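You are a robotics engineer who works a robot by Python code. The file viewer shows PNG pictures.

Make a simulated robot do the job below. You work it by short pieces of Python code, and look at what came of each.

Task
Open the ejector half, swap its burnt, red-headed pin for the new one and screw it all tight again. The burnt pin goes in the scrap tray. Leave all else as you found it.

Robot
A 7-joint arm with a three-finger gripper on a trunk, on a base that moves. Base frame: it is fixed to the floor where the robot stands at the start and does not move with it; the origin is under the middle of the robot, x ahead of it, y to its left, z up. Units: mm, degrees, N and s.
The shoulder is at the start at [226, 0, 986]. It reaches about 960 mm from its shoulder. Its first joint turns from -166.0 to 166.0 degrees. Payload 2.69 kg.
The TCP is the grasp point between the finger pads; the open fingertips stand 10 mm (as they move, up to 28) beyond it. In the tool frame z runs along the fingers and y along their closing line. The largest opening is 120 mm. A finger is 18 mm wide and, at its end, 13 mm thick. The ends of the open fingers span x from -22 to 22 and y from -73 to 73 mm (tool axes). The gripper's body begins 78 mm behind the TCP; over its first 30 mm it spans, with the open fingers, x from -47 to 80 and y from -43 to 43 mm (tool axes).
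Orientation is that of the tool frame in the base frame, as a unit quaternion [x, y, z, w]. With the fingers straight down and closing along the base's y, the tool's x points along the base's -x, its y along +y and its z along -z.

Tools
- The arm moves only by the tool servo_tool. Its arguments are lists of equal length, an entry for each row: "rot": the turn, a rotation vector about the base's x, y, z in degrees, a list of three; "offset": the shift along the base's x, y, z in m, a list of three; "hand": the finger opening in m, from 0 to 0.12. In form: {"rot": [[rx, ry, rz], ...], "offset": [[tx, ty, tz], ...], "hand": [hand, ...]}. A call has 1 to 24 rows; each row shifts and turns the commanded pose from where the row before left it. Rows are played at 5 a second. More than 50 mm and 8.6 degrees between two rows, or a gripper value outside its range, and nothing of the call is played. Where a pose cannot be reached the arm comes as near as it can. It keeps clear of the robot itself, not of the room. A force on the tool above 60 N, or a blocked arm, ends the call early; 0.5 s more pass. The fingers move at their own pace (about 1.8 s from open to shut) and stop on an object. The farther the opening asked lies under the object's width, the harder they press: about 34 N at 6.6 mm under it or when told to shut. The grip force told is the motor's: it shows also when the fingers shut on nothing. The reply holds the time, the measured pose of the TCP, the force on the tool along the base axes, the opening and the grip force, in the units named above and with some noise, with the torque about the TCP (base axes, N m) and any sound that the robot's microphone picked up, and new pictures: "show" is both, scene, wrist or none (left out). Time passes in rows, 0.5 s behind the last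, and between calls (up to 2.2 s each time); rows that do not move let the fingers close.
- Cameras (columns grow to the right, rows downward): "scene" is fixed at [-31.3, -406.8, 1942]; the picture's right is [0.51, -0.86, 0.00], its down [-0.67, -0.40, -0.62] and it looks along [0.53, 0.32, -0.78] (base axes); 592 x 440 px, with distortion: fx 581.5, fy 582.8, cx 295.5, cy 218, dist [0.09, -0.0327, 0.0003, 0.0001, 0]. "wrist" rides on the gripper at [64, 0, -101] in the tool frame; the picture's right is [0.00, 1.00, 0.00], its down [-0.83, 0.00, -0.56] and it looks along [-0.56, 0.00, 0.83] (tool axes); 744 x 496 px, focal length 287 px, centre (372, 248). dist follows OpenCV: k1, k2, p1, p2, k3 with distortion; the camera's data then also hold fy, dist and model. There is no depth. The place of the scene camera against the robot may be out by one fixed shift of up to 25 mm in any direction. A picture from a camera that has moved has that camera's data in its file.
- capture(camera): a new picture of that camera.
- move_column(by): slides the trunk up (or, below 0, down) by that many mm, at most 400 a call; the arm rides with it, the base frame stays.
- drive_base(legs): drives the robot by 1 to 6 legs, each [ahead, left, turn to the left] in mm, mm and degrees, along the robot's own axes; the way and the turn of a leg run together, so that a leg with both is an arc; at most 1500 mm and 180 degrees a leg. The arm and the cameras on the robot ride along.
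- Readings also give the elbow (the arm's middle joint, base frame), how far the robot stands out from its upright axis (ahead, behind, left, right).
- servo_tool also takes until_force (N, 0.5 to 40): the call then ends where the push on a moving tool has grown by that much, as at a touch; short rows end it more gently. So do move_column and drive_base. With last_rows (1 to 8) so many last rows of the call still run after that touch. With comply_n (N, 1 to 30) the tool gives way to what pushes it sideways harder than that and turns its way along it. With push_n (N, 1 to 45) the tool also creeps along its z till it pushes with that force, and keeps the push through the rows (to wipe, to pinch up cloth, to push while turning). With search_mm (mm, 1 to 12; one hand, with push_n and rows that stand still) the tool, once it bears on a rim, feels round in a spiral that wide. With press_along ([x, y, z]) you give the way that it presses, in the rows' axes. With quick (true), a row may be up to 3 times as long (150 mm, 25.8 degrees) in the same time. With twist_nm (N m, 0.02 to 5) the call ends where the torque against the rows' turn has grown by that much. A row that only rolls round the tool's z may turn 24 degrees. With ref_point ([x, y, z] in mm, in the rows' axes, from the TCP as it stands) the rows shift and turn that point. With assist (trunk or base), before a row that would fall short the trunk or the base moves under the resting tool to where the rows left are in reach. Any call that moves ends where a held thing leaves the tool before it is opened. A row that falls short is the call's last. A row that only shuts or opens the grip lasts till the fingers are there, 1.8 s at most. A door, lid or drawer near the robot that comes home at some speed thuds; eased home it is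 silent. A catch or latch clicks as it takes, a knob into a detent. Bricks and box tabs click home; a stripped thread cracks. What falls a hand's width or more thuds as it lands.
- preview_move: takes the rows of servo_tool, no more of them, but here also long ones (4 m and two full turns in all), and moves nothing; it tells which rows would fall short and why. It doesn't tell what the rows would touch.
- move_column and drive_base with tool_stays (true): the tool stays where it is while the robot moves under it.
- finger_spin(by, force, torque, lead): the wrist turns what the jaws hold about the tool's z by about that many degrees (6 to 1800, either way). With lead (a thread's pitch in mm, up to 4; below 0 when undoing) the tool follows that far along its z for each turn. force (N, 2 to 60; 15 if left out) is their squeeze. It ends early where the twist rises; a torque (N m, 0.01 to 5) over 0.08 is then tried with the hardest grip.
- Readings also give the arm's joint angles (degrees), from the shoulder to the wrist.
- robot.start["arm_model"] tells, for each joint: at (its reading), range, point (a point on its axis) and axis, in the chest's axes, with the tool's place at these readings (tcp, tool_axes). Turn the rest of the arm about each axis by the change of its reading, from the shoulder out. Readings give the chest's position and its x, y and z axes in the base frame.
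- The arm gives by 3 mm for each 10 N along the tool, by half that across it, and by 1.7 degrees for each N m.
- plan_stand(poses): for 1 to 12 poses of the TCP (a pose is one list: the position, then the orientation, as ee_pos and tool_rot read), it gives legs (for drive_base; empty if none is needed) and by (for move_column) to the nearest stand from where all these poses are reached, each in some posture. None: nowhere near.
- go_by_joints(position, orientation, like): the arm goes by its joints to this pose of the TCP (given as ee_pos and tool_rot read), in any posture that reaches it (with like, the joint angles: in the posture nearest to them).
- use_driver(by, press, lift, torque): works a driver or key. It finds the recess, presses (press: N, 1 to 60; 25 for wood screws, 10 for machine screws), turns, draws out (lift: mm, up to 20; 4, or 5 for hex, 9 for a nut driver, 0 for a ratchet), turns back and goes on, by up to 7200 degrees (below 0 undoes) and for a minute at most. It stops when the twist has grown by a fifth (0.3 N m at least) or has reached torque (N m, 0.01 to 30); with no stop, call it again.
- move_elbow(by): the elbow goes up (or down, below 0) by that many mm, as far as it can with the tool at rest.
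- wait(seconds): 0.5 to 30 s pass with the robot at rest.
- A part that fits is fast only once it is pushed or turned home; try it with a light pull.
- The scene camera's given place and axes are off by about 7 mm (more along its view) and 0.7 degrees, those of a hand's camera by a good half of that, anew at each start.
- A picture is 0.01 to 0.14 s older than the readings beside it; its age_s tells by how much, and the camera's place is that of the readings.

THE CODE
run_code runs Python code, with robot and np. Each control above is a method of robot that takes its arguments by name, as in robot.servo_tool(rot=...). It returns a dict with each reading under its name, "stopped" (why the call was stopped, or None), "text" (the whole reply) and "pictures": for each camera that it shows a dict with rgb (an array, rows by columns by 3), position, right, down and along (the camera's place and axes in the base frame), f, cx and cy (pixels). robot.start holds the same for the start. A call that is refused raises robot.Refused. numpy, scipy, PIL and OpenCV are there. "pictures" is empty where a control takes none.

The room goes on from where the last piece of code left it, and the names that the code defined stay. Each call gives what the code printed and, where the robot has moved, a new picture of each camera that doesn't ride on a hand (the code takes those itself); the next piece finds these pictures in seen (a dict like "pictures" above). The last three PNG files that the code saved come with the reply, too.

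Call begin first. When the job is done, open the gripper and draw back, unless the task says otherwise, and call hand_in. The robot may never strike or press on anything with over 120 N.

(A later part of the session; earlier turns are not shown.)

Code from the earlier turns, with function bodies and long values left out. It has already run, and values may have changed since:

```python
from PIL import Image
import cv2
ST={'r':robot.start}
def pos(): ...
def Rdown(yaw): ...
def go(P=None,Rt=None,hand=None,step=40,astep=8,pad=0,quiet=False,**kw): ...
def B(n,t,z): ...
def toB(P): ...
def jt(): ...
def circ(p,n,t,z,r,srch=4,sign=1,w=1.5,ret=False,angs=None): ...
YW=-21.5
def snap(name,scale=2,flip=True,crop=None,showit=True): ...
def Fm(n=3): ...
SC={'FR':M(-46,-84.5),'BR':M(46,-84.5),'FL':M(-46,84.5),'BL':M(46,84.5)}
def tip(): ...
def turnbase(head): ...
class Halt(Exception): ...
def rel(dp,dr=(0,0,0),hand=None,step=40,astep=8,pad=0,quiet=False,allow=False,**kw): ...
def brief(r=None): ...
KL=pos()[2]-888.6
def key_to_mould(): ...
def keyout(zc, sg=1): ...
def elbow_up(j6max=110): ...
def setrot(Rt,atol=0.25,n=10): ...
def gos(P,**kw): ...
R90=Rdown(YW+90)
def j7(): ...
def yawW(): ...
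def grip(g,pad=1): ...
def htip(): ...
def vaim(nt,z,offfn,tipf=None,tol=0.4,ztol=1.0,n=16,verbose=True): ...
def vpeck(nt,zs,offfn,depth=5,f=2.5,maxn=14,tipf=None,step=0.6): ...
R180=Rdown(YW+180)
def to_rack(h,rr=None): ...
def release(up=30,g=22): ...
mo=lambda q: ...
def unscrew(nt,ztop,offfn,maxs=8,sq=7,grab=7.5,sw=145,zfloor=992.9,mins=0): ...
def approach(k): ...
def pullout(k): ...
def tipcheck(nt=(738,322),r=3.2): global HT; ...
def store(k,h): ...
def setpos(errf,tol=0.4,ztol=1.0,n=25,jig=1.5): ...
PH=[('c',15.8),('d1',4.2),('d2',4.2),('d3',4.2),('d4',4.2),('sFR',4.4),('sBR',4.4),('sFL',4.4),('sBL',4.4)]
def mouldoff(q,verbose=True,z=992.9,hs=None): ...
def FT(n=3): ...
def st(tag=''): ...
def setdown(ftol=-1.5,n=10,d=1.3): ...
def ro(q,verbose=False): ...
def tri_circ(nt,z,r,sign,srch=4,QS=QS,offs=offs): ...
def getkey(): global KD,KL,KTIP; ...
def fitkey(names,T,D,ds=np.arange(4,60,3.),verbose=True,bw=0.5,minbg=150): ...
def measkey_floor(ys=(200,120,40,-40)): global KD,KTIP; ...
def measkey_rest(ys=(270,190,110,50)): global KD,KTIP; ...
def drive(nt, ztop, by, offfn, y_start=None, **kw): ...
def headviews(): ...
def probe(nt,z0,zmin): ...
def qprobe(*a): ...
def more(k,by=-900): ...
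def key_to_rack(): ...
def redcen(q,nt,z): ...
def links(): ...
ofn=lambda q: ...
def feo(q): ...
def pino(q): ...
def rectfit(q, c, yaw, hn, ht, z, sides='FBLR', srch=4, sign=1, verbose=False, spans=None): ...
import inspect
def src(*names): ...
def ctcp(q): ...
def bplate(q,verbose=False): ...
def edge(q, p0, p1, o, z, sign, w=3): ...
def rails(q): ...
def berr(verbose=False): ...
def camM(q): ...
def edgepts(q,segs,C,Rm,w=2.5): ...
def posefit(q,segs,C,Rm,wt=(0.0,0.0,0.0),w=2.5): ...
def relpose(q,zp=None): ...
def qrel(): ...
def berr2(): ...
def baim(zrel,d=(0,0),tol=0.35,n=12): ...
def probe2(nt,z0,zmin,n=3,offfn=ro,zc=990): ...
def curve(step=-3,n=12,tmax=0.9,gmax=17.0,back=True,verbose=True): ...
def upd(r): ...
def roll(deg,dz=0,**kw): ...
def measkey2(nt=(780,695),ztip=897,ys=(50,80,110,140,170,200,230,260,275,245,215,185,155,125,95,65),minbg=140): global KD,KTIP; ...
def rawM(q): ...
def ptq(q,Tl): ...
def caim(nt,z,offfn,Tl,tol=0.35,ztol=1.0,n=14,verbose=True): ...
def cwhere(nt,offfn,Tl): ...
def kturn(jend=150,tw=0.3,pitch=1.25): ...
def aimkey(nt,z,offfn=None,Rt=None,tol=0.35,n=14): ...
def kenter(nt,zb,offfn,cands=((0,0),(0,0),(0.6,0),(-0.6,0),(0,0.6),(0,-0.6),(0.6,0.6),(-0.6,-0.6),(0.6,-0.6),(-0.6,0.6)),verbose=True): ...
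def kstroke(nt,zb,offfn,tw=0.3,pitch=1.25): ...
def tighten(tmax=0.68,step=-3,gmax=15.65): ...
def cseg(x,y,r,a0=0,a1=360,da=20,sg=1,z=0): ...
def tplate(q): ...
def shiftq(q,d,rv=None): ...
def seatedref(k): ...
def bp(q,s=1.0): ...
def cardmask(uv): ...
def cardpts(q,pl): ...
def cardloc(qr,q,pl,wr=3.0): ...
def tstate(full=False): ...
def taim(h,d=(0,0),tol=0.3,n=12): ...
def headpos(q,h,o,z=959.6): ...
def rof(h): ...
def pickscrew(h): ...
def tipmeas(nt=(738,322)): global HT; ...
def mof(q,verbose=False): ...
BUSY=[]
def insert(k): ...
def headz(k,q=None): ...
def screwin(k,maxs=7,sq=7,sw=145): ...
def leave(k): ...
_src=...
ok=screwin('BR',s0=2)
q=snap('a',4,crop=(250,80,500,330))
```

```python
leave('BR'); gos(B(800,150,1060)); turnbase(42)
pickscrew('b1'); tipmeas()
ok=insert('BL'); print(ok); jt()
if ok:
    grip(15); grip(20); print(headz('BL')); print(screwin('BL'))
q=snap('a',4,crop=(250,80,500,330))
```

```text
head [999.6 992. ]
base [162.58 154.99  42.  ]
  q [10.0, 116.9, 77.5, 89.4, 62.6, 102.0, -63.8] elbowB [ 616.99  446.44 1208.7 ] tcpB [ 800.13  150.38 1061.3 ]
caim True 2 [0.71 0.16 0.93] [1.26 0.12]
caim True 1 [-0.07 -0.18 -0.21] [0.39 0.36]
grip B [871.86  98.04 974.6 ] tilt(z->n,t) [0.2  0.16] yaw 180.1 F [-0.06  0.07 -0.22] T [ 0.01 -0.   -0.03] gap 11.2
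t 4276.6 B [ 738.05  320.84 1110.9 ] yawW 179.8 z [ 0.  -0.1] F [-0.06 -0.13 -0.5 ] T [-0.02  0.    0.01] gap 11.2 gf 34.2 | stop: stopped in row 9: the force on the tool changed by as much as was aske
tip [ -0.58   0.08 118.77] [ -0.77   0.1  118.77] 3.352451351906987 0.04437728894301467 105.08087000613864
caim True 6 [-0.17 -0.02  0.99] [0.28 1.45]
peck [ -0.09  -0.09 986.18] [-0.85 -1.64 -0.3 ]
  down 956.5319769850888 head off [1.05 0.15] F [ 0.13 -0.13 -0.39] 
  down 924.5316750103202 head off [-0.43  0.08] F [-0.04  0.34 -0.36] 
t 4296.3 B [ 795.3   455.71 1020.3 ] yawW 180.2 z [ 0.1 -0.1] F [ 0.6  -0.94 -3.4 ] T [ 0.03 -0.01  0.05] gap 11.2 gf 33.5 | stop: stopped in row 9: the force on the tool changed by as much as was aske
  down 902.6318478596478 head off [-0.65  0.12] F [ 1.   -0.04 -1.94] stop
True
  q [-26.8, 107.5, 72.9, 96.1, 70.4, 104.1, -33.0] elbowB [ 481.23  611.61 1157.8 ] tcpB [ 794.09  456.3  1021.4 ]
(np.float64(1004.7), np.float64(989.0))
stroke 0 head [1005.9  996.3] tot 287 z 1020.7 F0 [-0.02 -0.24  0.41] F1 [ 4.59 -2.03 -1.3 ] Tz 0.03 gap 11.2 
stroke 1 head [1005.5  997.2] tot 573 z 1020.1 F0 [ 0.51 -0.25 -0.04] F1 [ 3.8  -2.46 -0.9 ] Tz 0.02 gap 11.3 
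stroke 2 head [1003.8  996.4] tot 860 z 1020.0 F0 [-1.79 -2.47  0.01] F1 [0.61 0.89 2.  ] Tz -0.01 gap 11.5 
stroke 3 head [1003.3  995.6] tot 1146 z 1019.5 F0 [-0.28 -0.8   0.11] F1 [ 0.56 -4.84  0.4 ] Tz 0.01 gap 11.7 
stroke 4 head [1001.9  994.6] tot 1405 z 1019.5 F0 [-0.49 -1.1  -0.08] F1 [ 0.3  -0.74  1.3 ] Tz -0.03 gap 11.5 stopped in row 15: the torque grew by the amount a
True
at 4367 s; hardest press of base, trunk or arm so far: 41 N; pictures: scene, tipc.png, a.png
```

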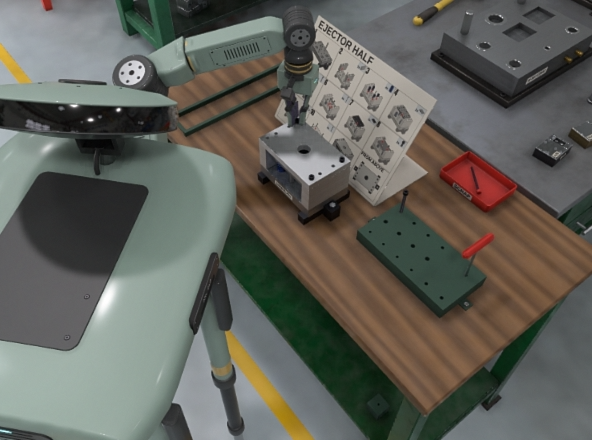

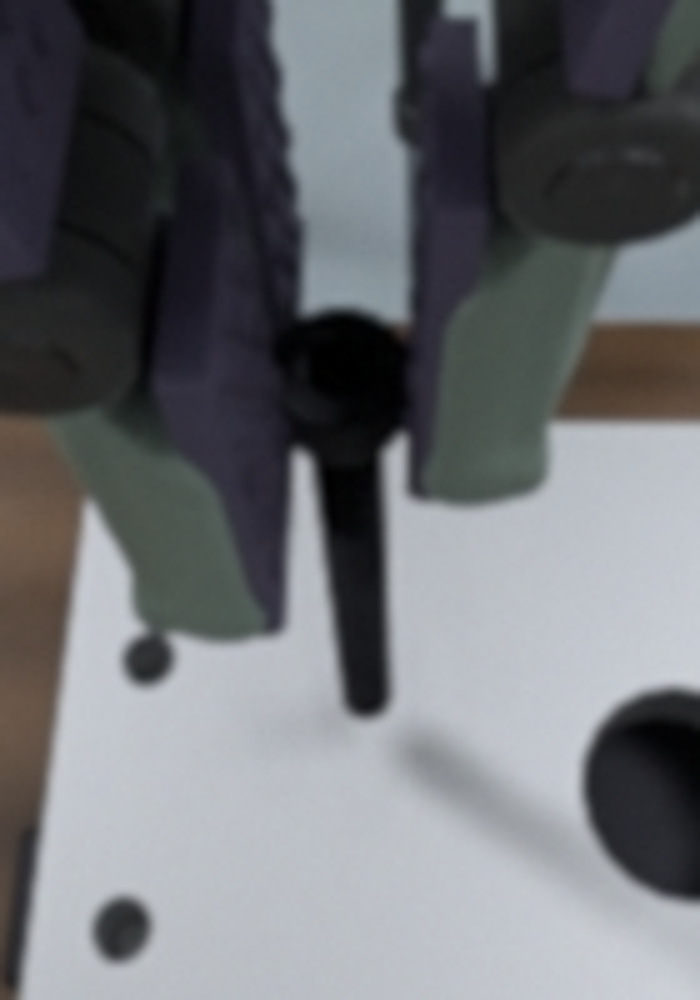

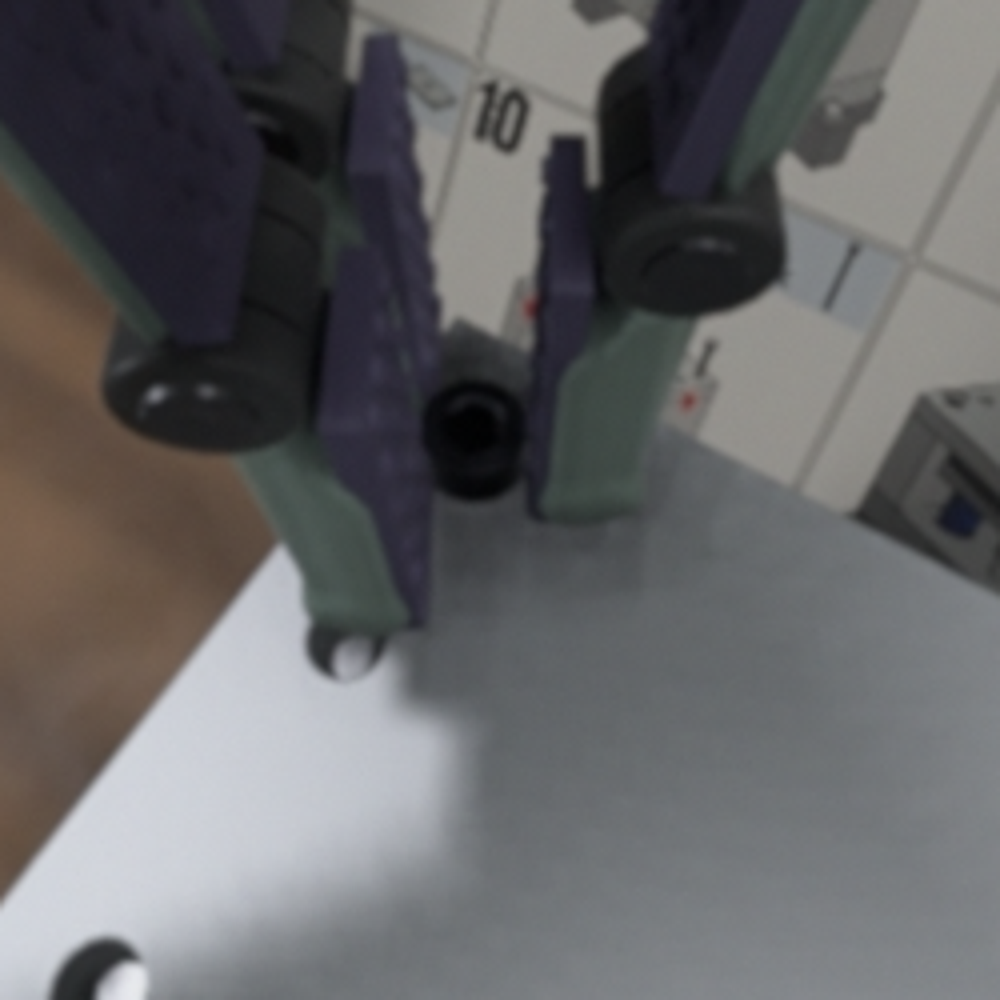

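```python
leave('BL'); print(yawW()%360,j7()); gos(B(800,170,1060))
pickscrew('b0'); tipmeas()
ok=insert('FL'); print(ok); jt()
if ok:
    grip(15); grip(20); print(headz('FL')); print(screwin('FL'))
q=snap('a',4,crop=(250,80,500,330))
```

```text
head [999.7 991.5]
179.71259163712483 -28.3
caim True 1 [-0.25 -0.16 -0.29] [-0.13  0.14]
caim True 3 [0.1  0.23 0.55] [ 0.58 -0.08]
grip B [871.66 143.91 974.5 ] tilt(z->n,t) [0.11 0.02] yaw 179.9 F [ 0.22 -0.02 -0.09] T [ 0.01 -0.02  0.01] gap 11.2
t 4394.1 B [ 738.07  322.14 1110.1 ] yawW 179.9 z [0.1 0.1] F [0.32 0.02 0.3 ] T [ 0.03 -0.02  0.03] gap 11.2 gf 34.2 | stop: stopped in row 9: the force on the tool changed by as much as was aske
tip [ -0.5   -0.61 116.89] [ -0.64  -0.6  116.89] 3.3100860666020786 0.05464875619149371 101.7078871485939
caim True 8 [ 0.29  0.1  -0.01] [-1.61  0.39]
peck [ -0.05   0.16 987.59] [-0.43  0.26 -0.9 ]
  down 957.5059710371013 head off [0.76 0.03] F [-0.02 -0.28 -0.31] 
  down 926.3059710371012 head off [0.46 0.13] F [-0.01  0.47 -0.35] 
t 4414.5 B [ 703.55  455.63 1019.9 ] yawW 180.3 z [ 0.3 -0.4] F [ 0.07  0.89 -1.8 ] T [-0.05 -0.    0.  ] gap 11.2 gf 33.7 | stop: stopped in row 10: the force on the tool changed by as much as was ask
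  down 903.0059710371011 head off [0.35 0.68] F [-0.18  0.15 -2.52] stop
True
  q [-41.1, 108.6, 67.6, 112.8, 63.5, 101.6, -37.0] elbowB [ 401.08  638.33 1164.9 ] tcpB [ 703.51  455.72 1019.9 ]
(np.float64(1004.1), np.float64(991.3))
stroke 0 head [1006.4  996.5] tot 287 z 1019.3 F0 [-0.26 -0.34 -0.01] F1 [ 3.41 -3.37 -1.3 ] Tz 0.01 gap 11.1 
stroke 1 head [1005.4  996.3] tot 573 z 1020.2 F0 [-0.13 -0.07  0.16] F1 [-1.81 -3.53  0.  ] Tz 0.03 gap 11.5 
stroke 2 head [1004.2  997.2] tot 860 z 1020.1 F0 [-0.46 -1.96 -0.11] F1 [ 2.   -2.54  0.4 ] Tz 0.02 gap 11.2 
stroke 3 head [1003.  995.] tot 1146 z 1018.4 F0 [-0.3   0.1   0.35] F1 [-1.35 -0.65 -0.1 ] Tz 0.03 gap 11.0 
stroke 4 head [1002.1  995.2] tot 1411 z 1020.9 F0 [ 0.25 -0.15 -0.31] F1 [ 1.75 -1.13  1.3 ] Tz 0.02 gap 9.8 stopped in row 15: the torque grew by the amount a
True
at 4482 s; hardest press of base, trunk or arm so far: 41 N; pictures: scene, tipc.png, a.png
```

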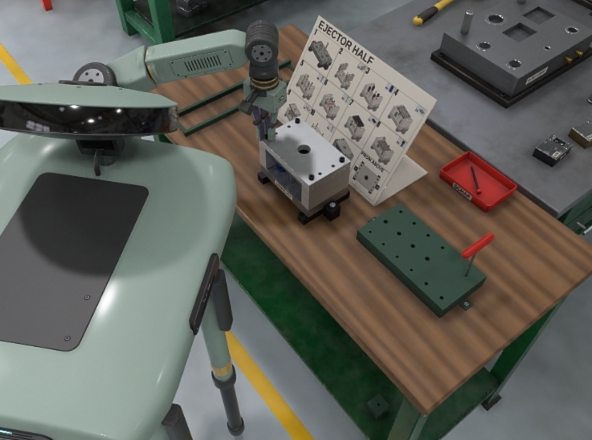

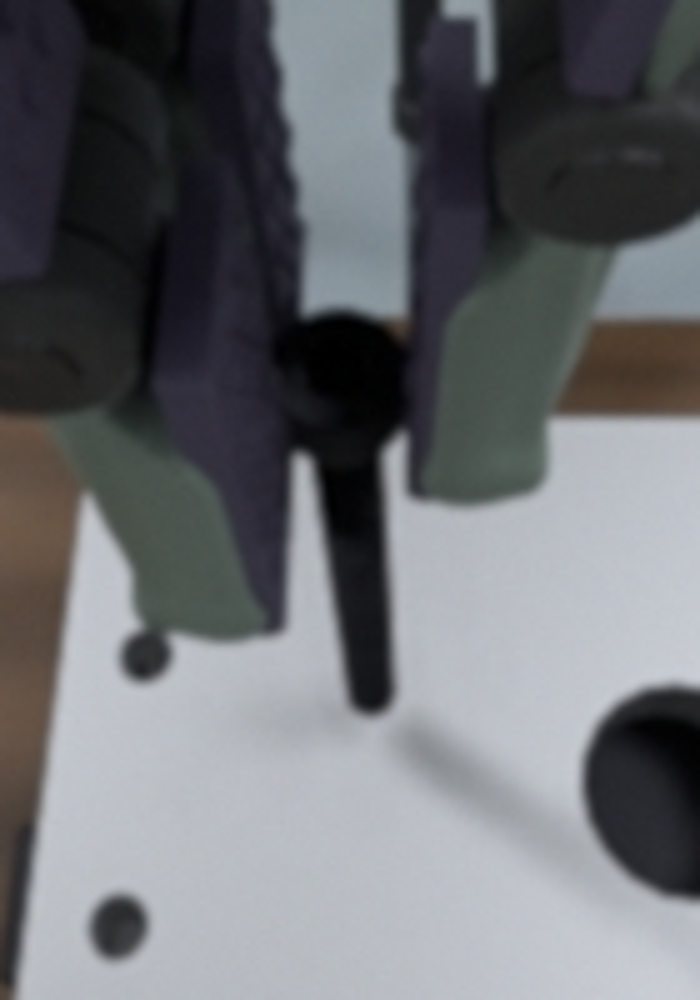

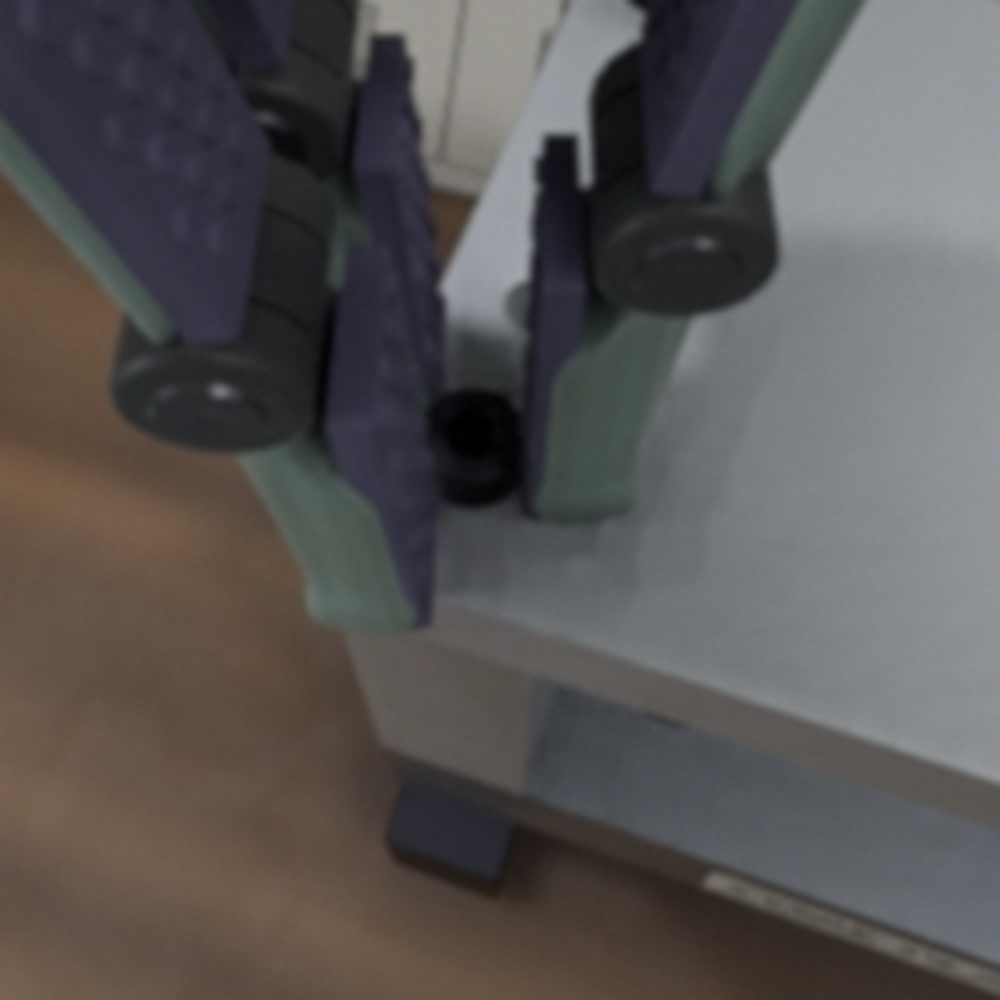

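```python
leave('FL'); print(yawW()%360,j7())
go(B(749,370,1065),R180,hand=46,quiet=True,pad=2); q=snap('b'); o=mof(q); print(o)
for k in SC:
    c=circ(q,*(np.array(SC[k])+o),1000.8,3.2,srch=2); print(k,None if c is None else (c[:2]-SC[k]-o,c[2:]),headz(k,q))
getkey(); key_to_mould(); turnbase(57)
measkey2(nt=(738,322),ztip=1004,ys=(225,255,225,195,165,135,105,75,45,60,90,120,150,180,210,240),minbg=150); jt()
```

```text
head [1001.7  994.6]
179.93819380376533 -33.3
[0.31 0.06]
FR (array([ 2.45, -0.88]), array([2.83, 0.39])) (np.float64(1000.5), np.float64(997.2))
BR (array([-1.14, -1.98]), array([3.97, 0.36])) (np.float64(1001.3), np.float64(988.7))
FL (array([-0.02,  2.96]), array([2.9 , 0.44])) (np.float64(999.6), np.float64(992.9))
BL (array([-2.47,  1.98]), array([2.41, 0.36])) (np.float64(1000.0), np.float64(989.8))
base [160.47 156.73  15.3 ]
  q [-27.3, 112.1, 66.0, 101.3, 62.4, 107.0, -68.5] elbowB [ 641.15  413.06 1182.4 ] tcpB [ 799.1   109.42 1070.5 ]
handle [858.21 -73.3 ] yaw vs YB 0.34377467707849474 w [16.5 16.3 16.5 16.3 16.3] l [90.7 90.9 89.6] [-0.34  0.9 ] [-0.98  0.49]
vaim True 9 err [-0.14  0.03 -0.1 ] off [ 0.5  -0.75]
grip B [859.03 -73.88 988.9 ] tilt(z->n,t) [-0.11 -0.02] yaw 180.3 F [ 0.07 -0.37  0.1 ] T [-0.02 -0.   -0.01] gap 15.4
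t 4525.3 B [ 839.65  -39.54 1018.6 ] yawW 179.8 z [ 0.3 -0.3] F [-0.11  0.82  1.1 ] T [ 0.01 -0.04  0.  ] gap 15.4 gf 34.2 | stop: stopped in row 9: the force on the tool changed by as much as was aske
KL 130.0
base [159.52 153.75  44.5 ]
  q [22.4, 118.5, 76.4, 78.6, 63.2, 107.2, -64.6] elbowB [ 622.26  400.03 1215.3 ] tcpB [ 799.41  110.51 1101.9 ]
base [163.1  155.84  57.  ]
  q [6.6, 120.3, 65.5, 87.8, 58.4, 112.1, -50.8] elbowB [ 503.88  559.82 1230.1 ] tcpB [ 731.91  325.37 1147.5 ]
tip [  0.31  -0.12 130.  ] dir deg [ 0.18 -0.12] bias [-0.2  -0.01] n 101 rms 0.11058033701916388 line at z=0 [-0.1   0.15  0.  ]
tip [ -0.23  -0.02 130.  ] dir deg [-0.02 -0.15] bias [ 0.3  -0.01] n 106 rms 0.33347704055157135 line at z=0 [-0.18  0.33  0.  ]
tip [  0.22  -0.14 130.  ] dir deg [ 0.17 -0.04] bias [-0.1  -0.01] n 206 rms 0.31670725180032533 line at z=0 [-0.16 -0.05  0.  ]
  q [6.3, 121.6, 68.8, 88.5, 56.8, 108.8, -110.2] elbowB [ 497.85  557.39 1233.5 ] tcpB [ 737.45  322.33 1133.7 ]
at 4558 s; hardest press of base, trunk or arm so far: 41 N; pictures: scene, b.png, all.png
```

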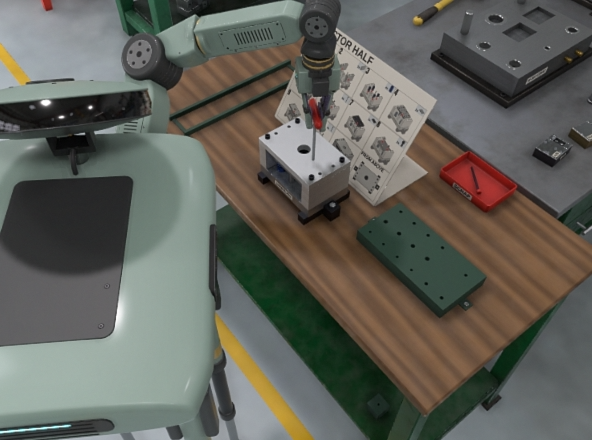

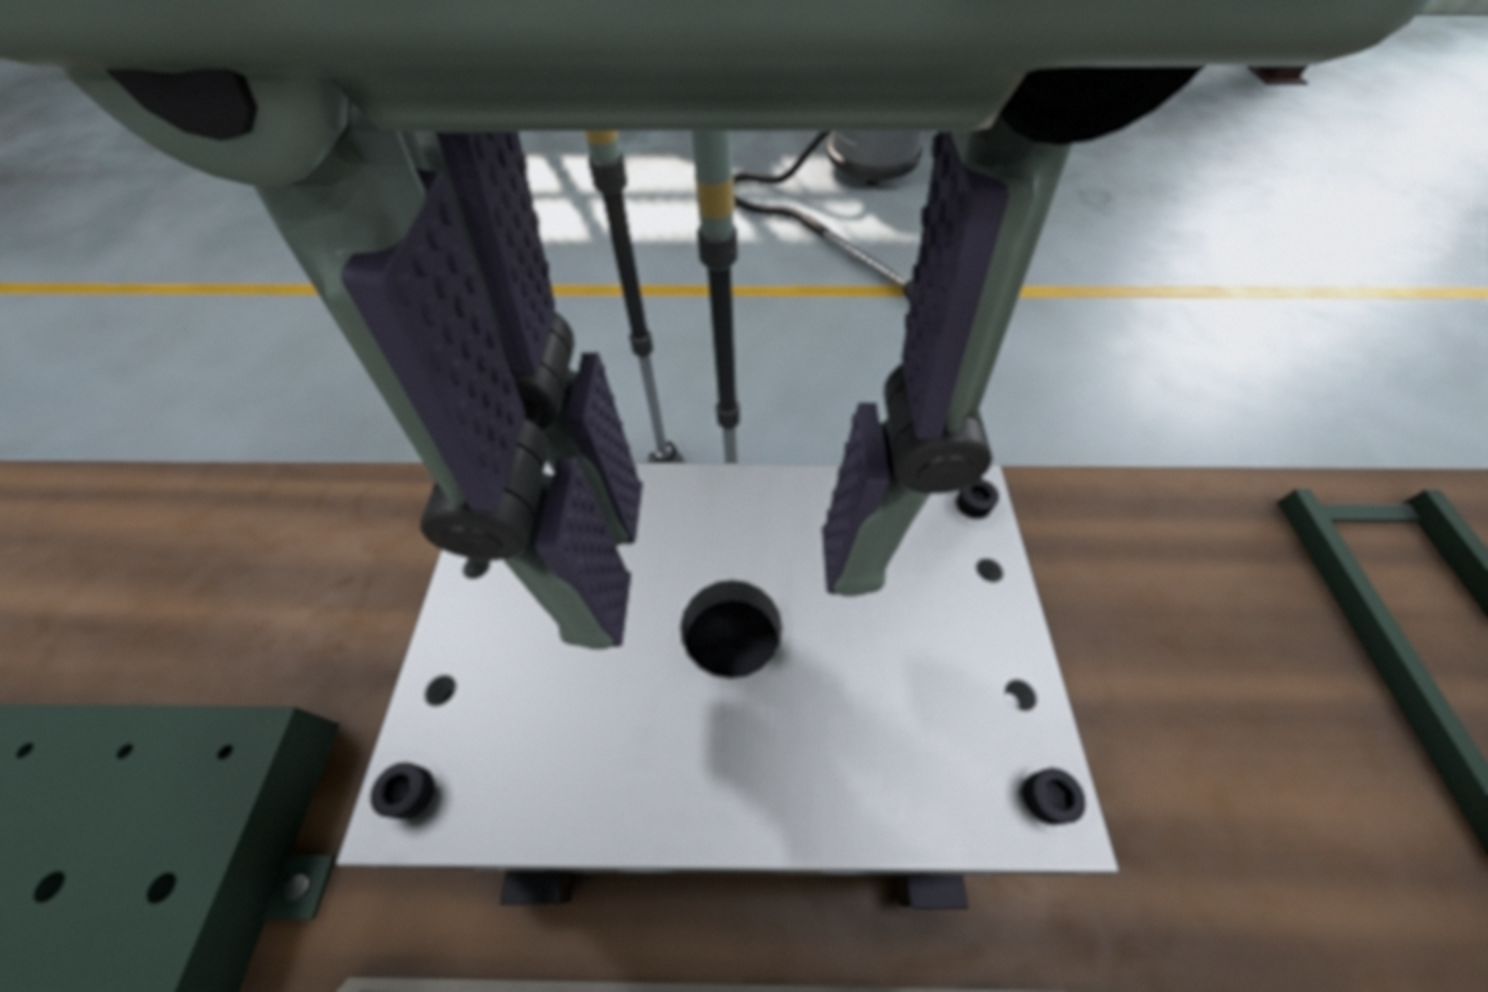

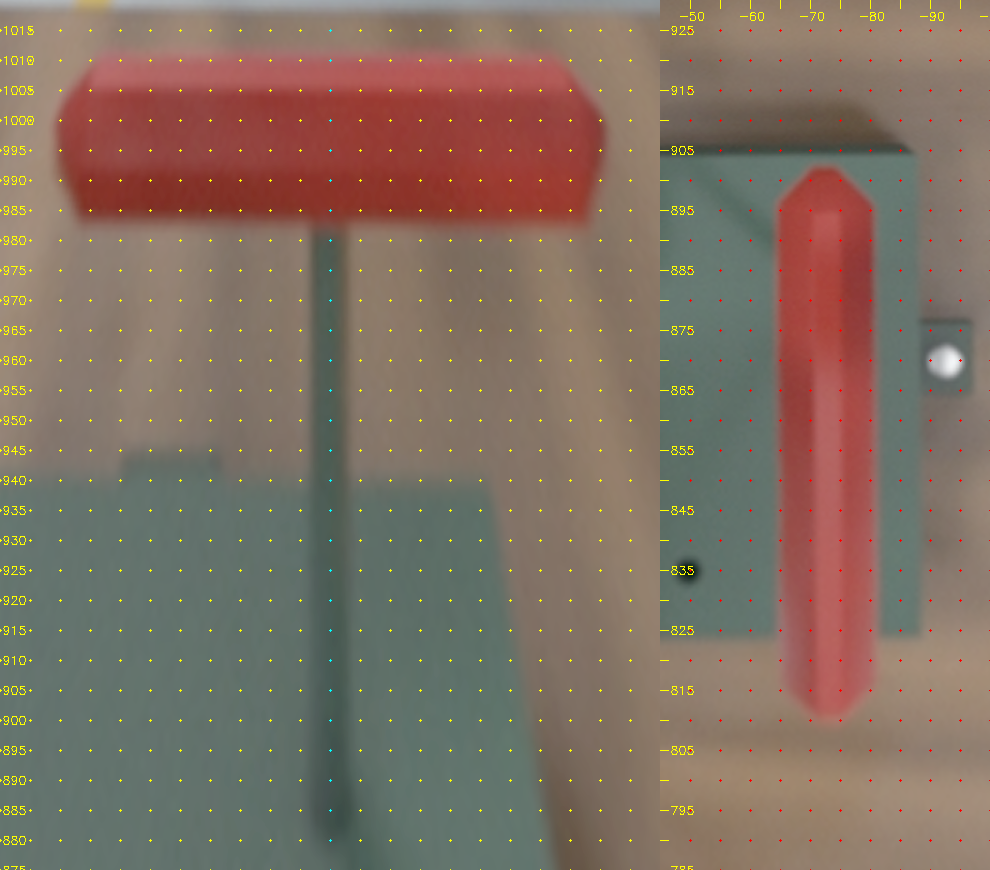

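```python
def tightlong(k,tmax=0.66,d=(0.15,0.15)):
    nt=np.array(SC[k])+d
    if tip()[2]<1010: rel([0,0,1012-tip()[2]],quiet=True)
    gos(B(*nt,1012+KL)); roll(j7()+110); elbow_up()
    z=kenter(nt,997.4,mof)
    ok=False
    for i in range(3):
        r=kturn(jend=100,tw=0.25) if j7()<90 else None
        ok=tighten(tmax)
        if ok: break
        keyout(1006,-1); roll(60*int((j7()+120)//60)+8); kenter(nt,997.2,mof)
    keyout(1012,-1); return ok
print(tightlong('FR'))
```

```text
q [6.7, 123.4, 66.3, 93.4, 53.2, 107.6, -108.0] elbowB [ 496.13  549.36 1248.  ] tcpB [ 705.94  285.   1140.9 ]
  try 0 (0, 0) yaw 231 [-0.84 -0.85] dz 4.3
     F0 3.0 [3.6, 2.3, 3.3, -0.2] [ 0.79 -0.38] dz 3.7
  try 1 (0, 0) yaw 239 [ 0.81 -0.02] dz 3.5
     F0 7.2 [5.6, -0.5] [ 0.27 -0.18] dz -0.5
turned 38 tip [703.75 284.95 996.6 ] F [-0.13  0.23  0.2 ] Tz -0.04 stopped in row 4: the torque grew by the amount asked; the commanded pose is now
[(-3, 0.01, 15.3), (-5, 0.28, 15.3), (-8, 0.31, 15.3), (-11, 0.27, 15.3), (-15, 0.34, 15.3), (-18, 0.39, 15.3), (-20, 0.4, 15.3), (-24, 0.39, 15.3), (-27, 0.43, 15.3), (-30, 0.44, 15.3), (-33, 0.47, 15.3), (-36, 0.5, 15.3), (-39, 0.51, 15.3), (-42, 0.48, 15.3), (-44, 0.52, 15.3), (-48, 0.56, 15.3), (-50, 0.55, 15.3), (-54, 0.57, 15.3), (-56, 0.63, 15.3), (-60, 0.7, 15.3)] [ 3.35 -0.81 -0.1 ] None done
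eased 0.03 15.3 [704.03 286.54 996.41]
True
at 4605 s; hardest press of base, trunk or arm so far: 41 N; pictures: scene
```

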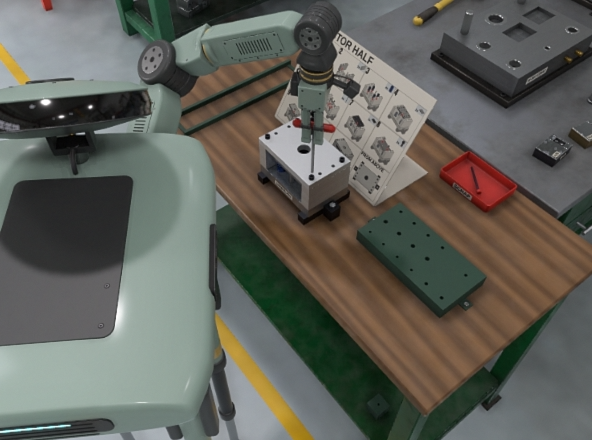

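```python
print(tightlong('BL',0.67))
```

```text
q [1.7, 124.0, 78.9, 71.5, 59.3, 109.4, -106.7] elbowB [ 480.95  567.71 1241.4 ] tcpB [ 794.26  455.61 1141.8 ]
  try 0 (0, 0) yaw 261 [ 0.44 -0.66] dz 3.6
     F0 4.2 [4.4, 4.2, 5.1, 1.8, -0.4] [ 0.6  -0.52] dz -0.8
turned 47 tip [793.87 455.76 995.7 ] F [-0.06  0.04 -0.05] Tz 0.01 stopped in row 4: the torque grew by the amount asked; the commanded pose is now
[(-3, 0.02, 15.3), (-6, 0.3, 15.3), (-9, 0.27, 15.3), (-12, 0.3, 15.3), (-15, 0.27, 15.3), (-18, 0.29, 15.3), (-21, 0.38, 15.3), (-24, 0.39, 15.3), (-27, 0.42, 15.3), (-30, 0.36, 15.3), (-33, 0.4, 15.3), (-36, 0.48, 15.3), (-39, 0.46, 15.3), (-42, 0.51, 15.3), (-45, 0.51, 15.3), (-48, 0.51, 15.3), (-51, 0.56, 15.3), (-54, 0.55, 15.3), (-57, 0.57, 15.3), (-60, 0.64, 15.3), (-63, 0.64, 15.3), (-66, 0.61, 15.3), (-68, 0.6, 15.3), (-71, 0.6, 15.3), (-74, 0.75, 15.3)] [-2.28  0.05 -0.1 ] None done
eased 0.06 15.3 [794.02 455.06 997.  ]
t 4644.2 B [ 794.8   455.61 1127.  ] yawW 104.5 z [-0.1  0.1] F [-0.56 -0.22 -0.8 ] T [-0.03  0.13  0.12] gap 15.3 gf 33.4 | stop: stopped in row 3: the force on the tool changed by as much as was aske
binds [-0.93 -0.29 -0.37] [-0.05  0.02  0.13] [794.7  455.42 997.  ]
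True
at 4647 s; hardest press of base, trunk or arm so far: 41 N; pictures: scene
```

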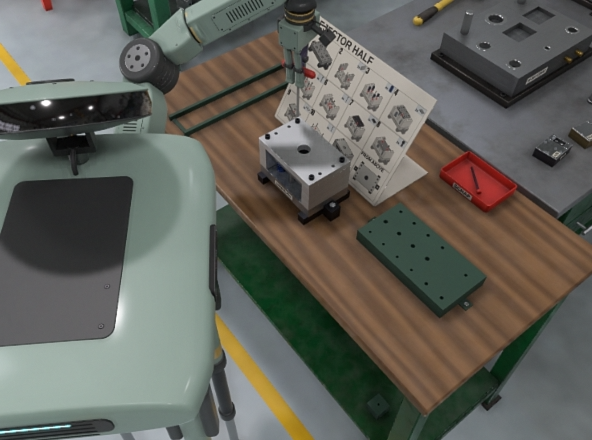

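```python
print(toB(tip()))
print(tightlong('BR',0.67)); print(tightlong('FL',0.67))
```

```text
[ 796.37  455.76 1011.7 ]
  q [18.8, 124.0, 77.8, 73.7, 58.8, 108.8, -108.5] elbowB [ 535.14  497.39 1246.3 ] tcpB [ 796.26  286.76 1141.5 ]
  try 0 (0, 0) yaw 243 [ 0.3  -0.23] dz -0.2
turned 40 tip [795.9  284.76 998.1 ] F [-0.17  0.08  0.07] Tz -0.01 stopped in row 4: the torque grew by the amount asked; the commanded pose is now
[(-3, 0.01, 15.3), (-6, 0.31, 15.3), (-9, 0.35, 15.3), (-12, 0.31, 15.3), (-15, 0.32, 15.3), (-18, 0.38, 15.3), (-21, 0.39, 15.3), (-24, 0.37, 15.3), (-27, 0.4, 15.3), (-30, 0.44, 15.3), (-33, 0.42, 15.3), (-36, 0.5, 15.3), (-39, 0.47, 15.3), (-42, 0.46, 15.3), (-45, 0.4, 15.3), (-48, 0.5, 15.3), (-51, 0.6, 15.3), (-54, 0.54, 15.3), (-57, 0.6, 15.3), (-60, 0.51, 15.3), (-63, 0.6, 15.3), (-66, 0.67, 15.3), (-69, 0.71, 15.8)] [1.48 1.14 0.5 ] None done
eased 0.04 15.1 [795.93 284.36 998.3 ]
t 4675.3 B [ 796.25  284.39 1128.4 ] yawW 134.3 z [-0.2 -0.2] F [-1.04  0.44 -1.  ] T [0.01 0.06 0.07] gap 15.1 gf 33.9 | stop: stopped in row 3: the force on the tool changed by as much as was aske
binds [-0.17 -0.23 -0.27] [0.01 0.07 0.08] [796.05 283.83 998.4 ]
True
  q [-13.8, 121.3, 65.5, 91.6, 55.6, 109.9, -106.1] elbowB [ 414.47  617.21 1234.7 ] tcpB [ 703.64  456.75 1140.9 ]
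  try 0 (0, 0) yaw 252 [ 0.96 -0.53] dz 3.1
     F0 2.6 [3.1, 2.1, 3.1, 3.2, 2.1, 3.2, -0.7] [ 0.47 -0.64] dz -0.4
turned 44 tip [701.56 453.76 997.3 ] F [-0.15  0.2  -0.12] Tz 0.01 stopped in row 4: the torque grew by the amount asked; the commanded pose is now
[(-3, 0.03, 15.1), (-6, 0.32, 15.1), (-9, 0.31, 15.1), (-12, 0.36, 15.1), (-15, 0.35, 15.1), (-18, 0.35, 15.1), (-21, 0.37, 15.1), (-24, 0.45, 15.1), (-27, 0.41, 15.1), (-30, 0.43, 15.1), (-33, 0.44, 15.1), (-36, 0.43, 15.1), (-39, 0.5, 15.1), (-42, 0.51, 15.1), (-45, 0.56, 15.1), (-48, 0.5, 15.1), (-51, 0.54, 15.1), (-54, 0.6, 15.1), (-57, 0.61, 15.1), (-60, 0.68, 15.1), (-63, 0.61, 15.1), (-66, 0.7, 15.1), (-69, 0.6, 15.4), (-72, 0.69, 15.4), (-75, 0.73, 15.4)] [-0.13 -0.48 -0.5 ] None done
eased 0.01 15.0 [702.29 454.3  997.2 ]
True
at 4721 s; hardest press of base, trunk or arm so far: 41 N; pictures: scene
```

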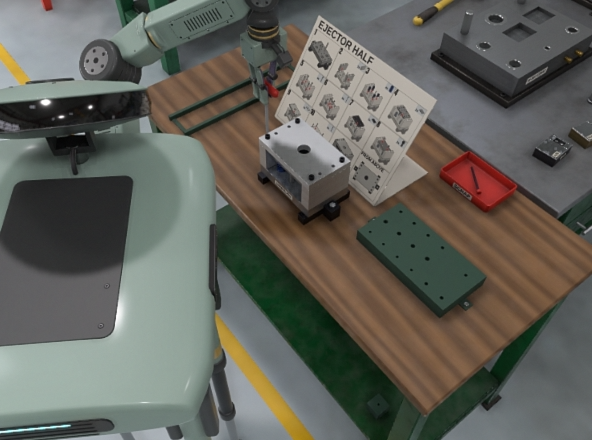

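```python
nt=np.array(SC['FR'])+(0.3,-0.1)
gos(B(*nt,1012+KL)); roll(j7()+90); elbow_up()
kenter(nt,997.2,mof); tighten(0.58); keyout(1014,-1)
key_to_rack(); q=snap('a')
```

```text
q [7.7, 121.6, 64.4, 93.3, 54.7, 109.5, -89.4] elbowB [ 500.92  550.86 1237.4 ] tcpB [ 705.47  285.89 1141.8 ]
  try 0 (0, 0) yaw 211 [ 0.46 -0.17] dz 3.8
     F0 2.7 [3.0, 0.1] [-0.05  0.27] dz 0.1
[(-3, 0.01, 15.0), (-6, 0.0, 15.0), (-9, -0.02, 15.0), (-12, 0.37, 15.0), (-14, 0.64, 15.0), (-17, 0.66, 15.0)] [ 1.   -0.35  0.1 ] None done
eased 0.04 15.0 [704.3  285.04 997.51]
base [159.09 155.63  44.9 ]
  q [-9.8, 115.9, 59.4, 93.8, 59.2, 115.5, -53.6] elbowB [ 528.4   557.86 1208.  ] tcpB [ 741.82  320.32 1145.7 ]
base [161.94 157.1   14.6 ]
  q [-28.9, 114.3, 62.8, 97.3, 60.2, 111.2, -65.6] elbowB [ 633.42  415.11 1199.4 ] tcpB [ 798.94  127.69 1108.9 ]
peck 0 [-0.43 -1.47] dz -5.5 F [ 1.34 -0.11 -0.6 ] 
t 4759.6 B [858.45 -73.79 989.6 ] yawW 179.8 z [0.1 0. ] F [-0.11 -0.26  1.2 ] T [ 0.   -0.05  0.  ] gap 15.0 gf 34.2 | stop: stopped in row 11: the force on the tool changed by as much as was ask
[858.93 -73.6  859.6 ] [ 0.28 -0.17  0.1 ]
at 4764 s; hardest press of base, trunk or arm so far: 41 N; pictures: scene, a.png
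```

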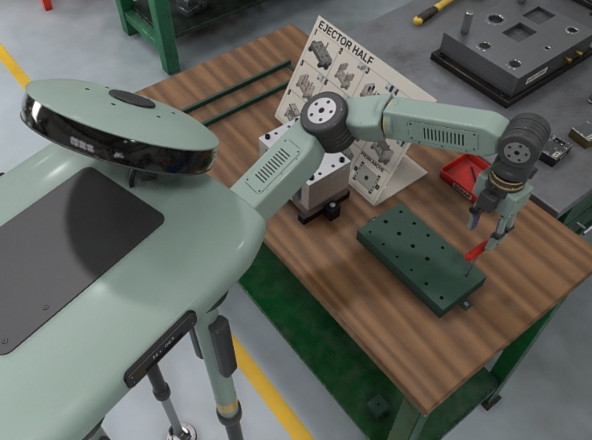

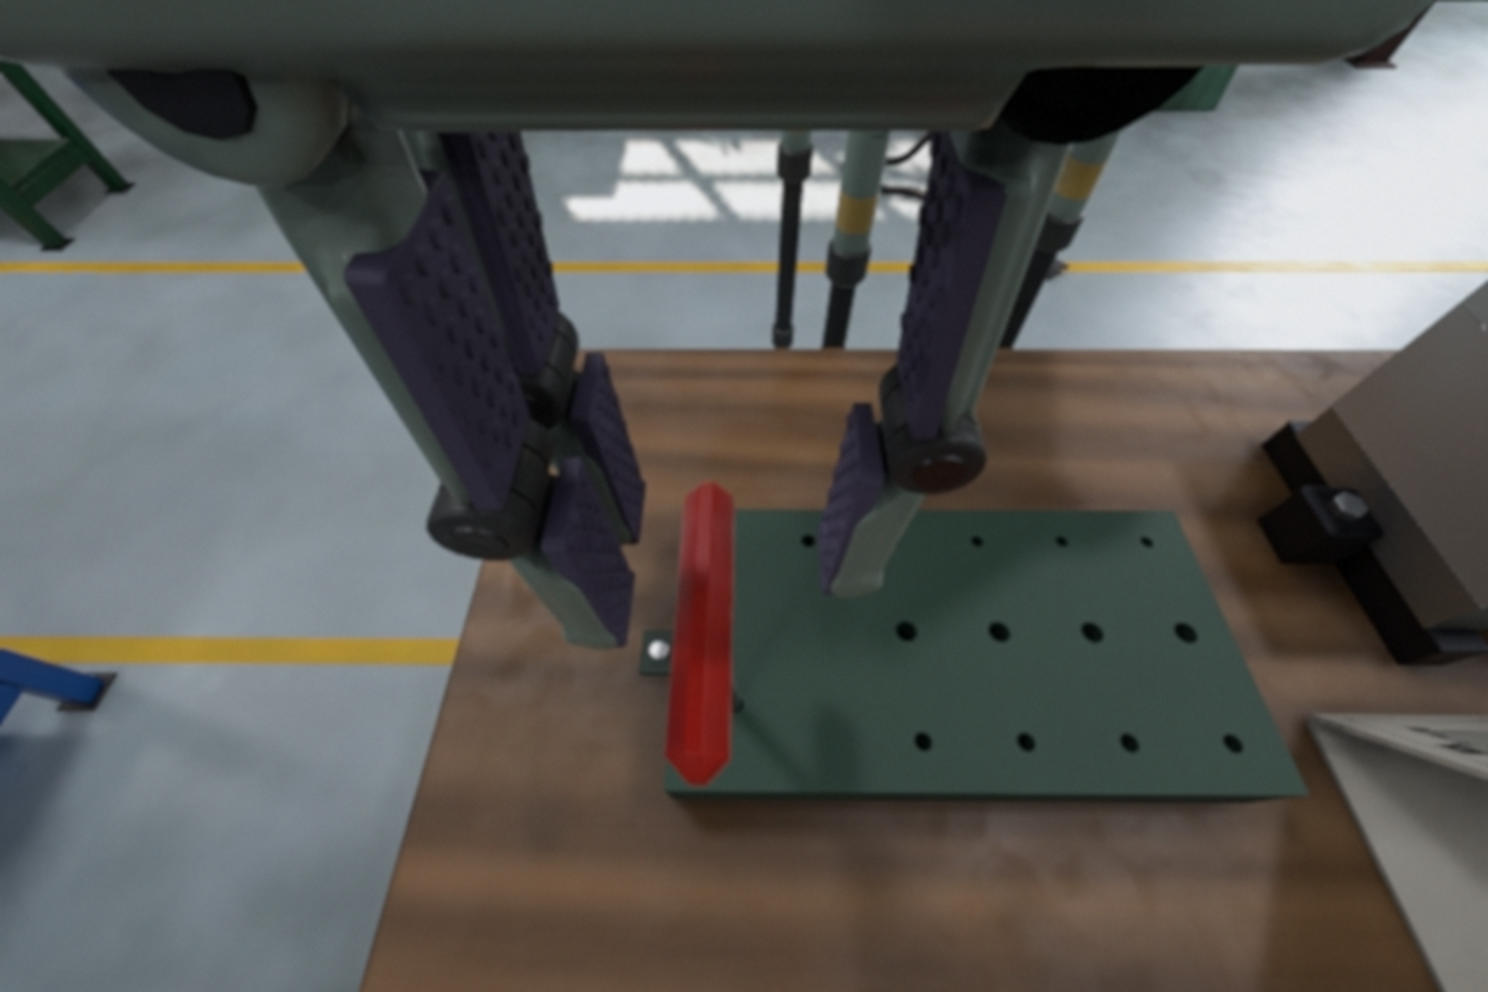

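```python
gos(B(800,110,1085)); turnbase(42)
go(B(749,340,1090),R90,hand=120,quiet=True,pad=3); q=snap('fin1'); print('mould offset',mouldoff(q,True,hs=[p for p in PH if p[0][0]!='s']))
gos(B(749,340,1125)); go(B(640,520,1130),R90,hand=120,quiet=True,pad=3); brief()
s0=robot.start['pictures']['scene']['rgb']; s1=robot.capture(camera='scene')['pictures']['scene']['rgb']
box=(slice(20,340),slice(150,560))
Image.fromarray(np.hstack([cv2.resize(np.ascontiguousarray(s[box]),None,fx=2,fy=2,interpolation=cv2.INTER_CUBIC) for s in (s0,s1)])).save('cmp.png')
```

```text
base [160.05 156.99  42.2 ]
  q [17.1, 118.8, 77.5, 82.9, 61.8, 104.4, -65.3] elbowB [ 625.11  407.65 1218.9 ] tcpB [ 801.19  111.45 1087.3 ]
mould offsets [[-0.3, 1.33], [-0.14, 1.65], [-0.15, 1.69], [-0.43, 1.23], [-0.55, 1.24]]
mould offset [-0.3   1.33]
t 4775.4 B [ 637.13  522.31 1128.  ] yawW 90.3 z [0.  0.3] F [ 0.26 -0.11 -0.3 ] T [ 0.   -0.03  0.  ] gap 119.6 gf 0.0 | stop: 
   | mean force: [-0.18, 0.25, 0.18]
at 4775 s; hardest press of base, trunk or arm so far: 41 N; pictures: scene, fin1.png, cmp.png
```

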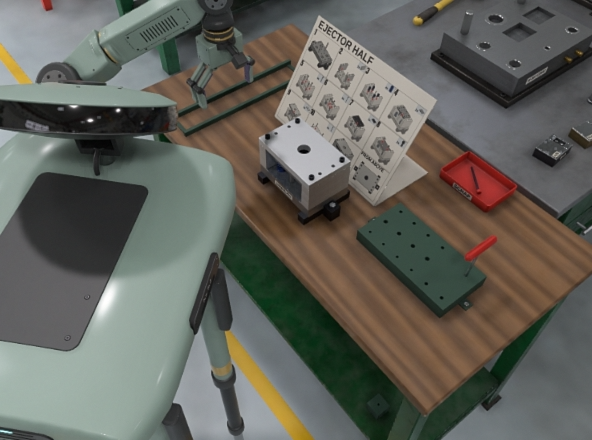

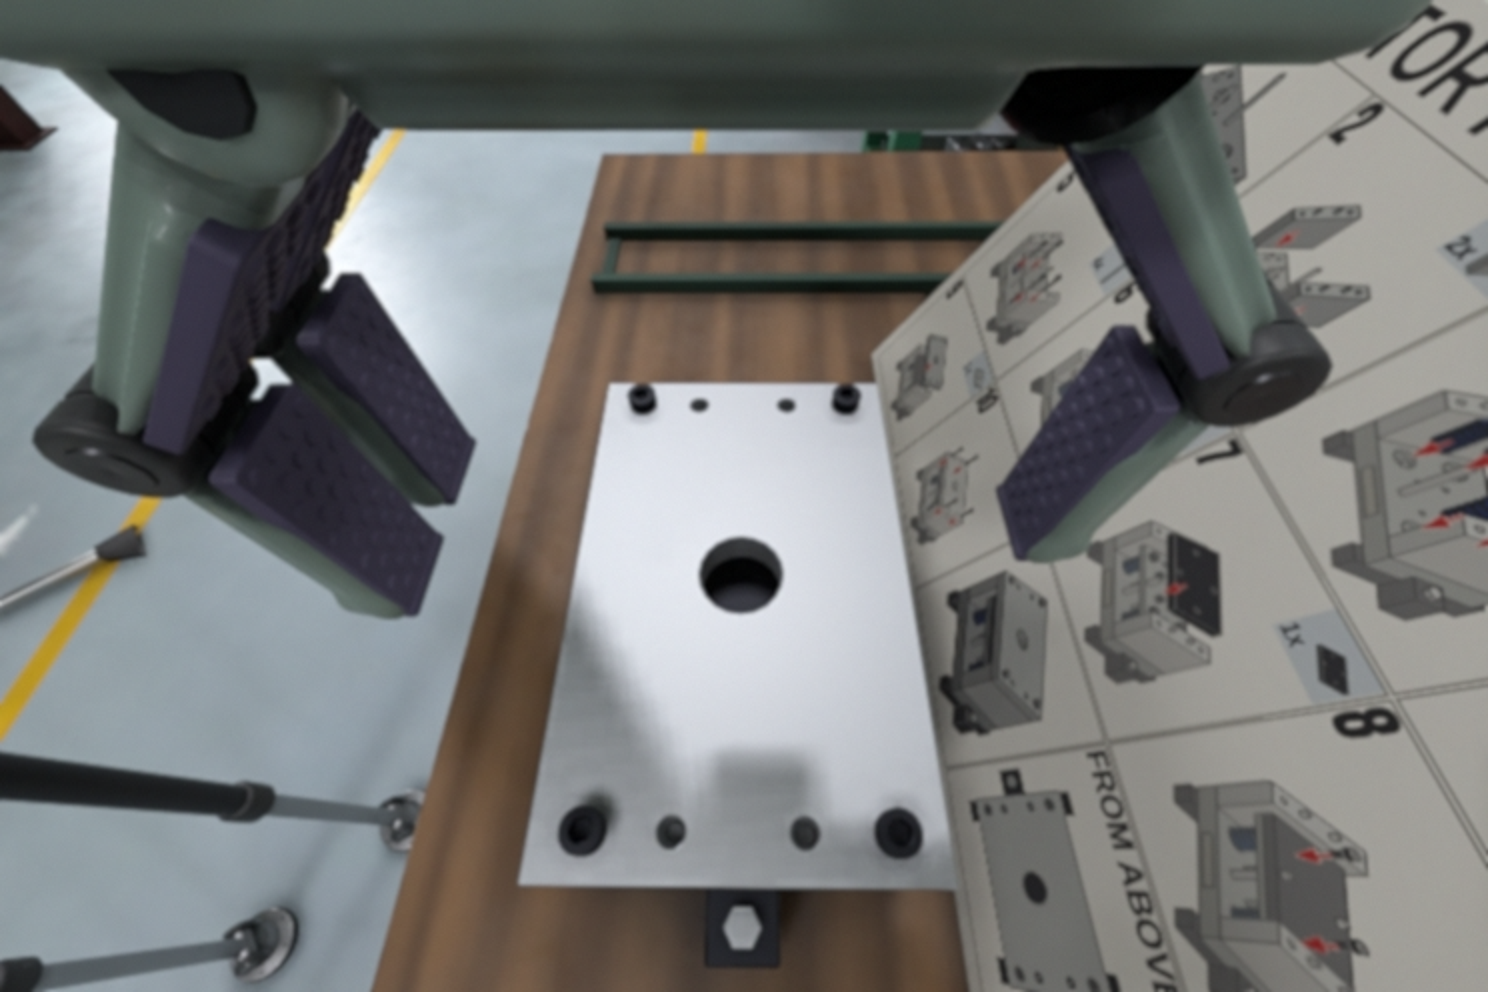

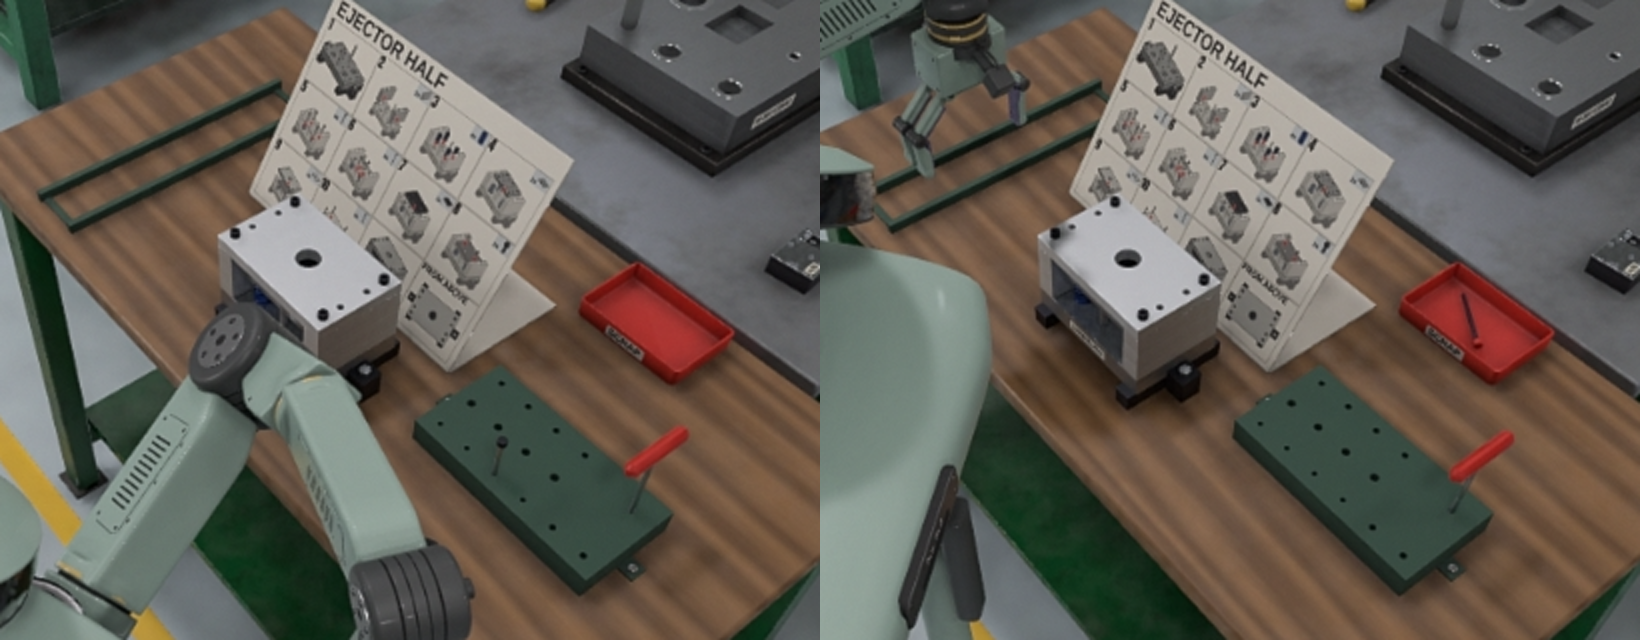

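Request:
hand_in()

```text
Handed in.
```

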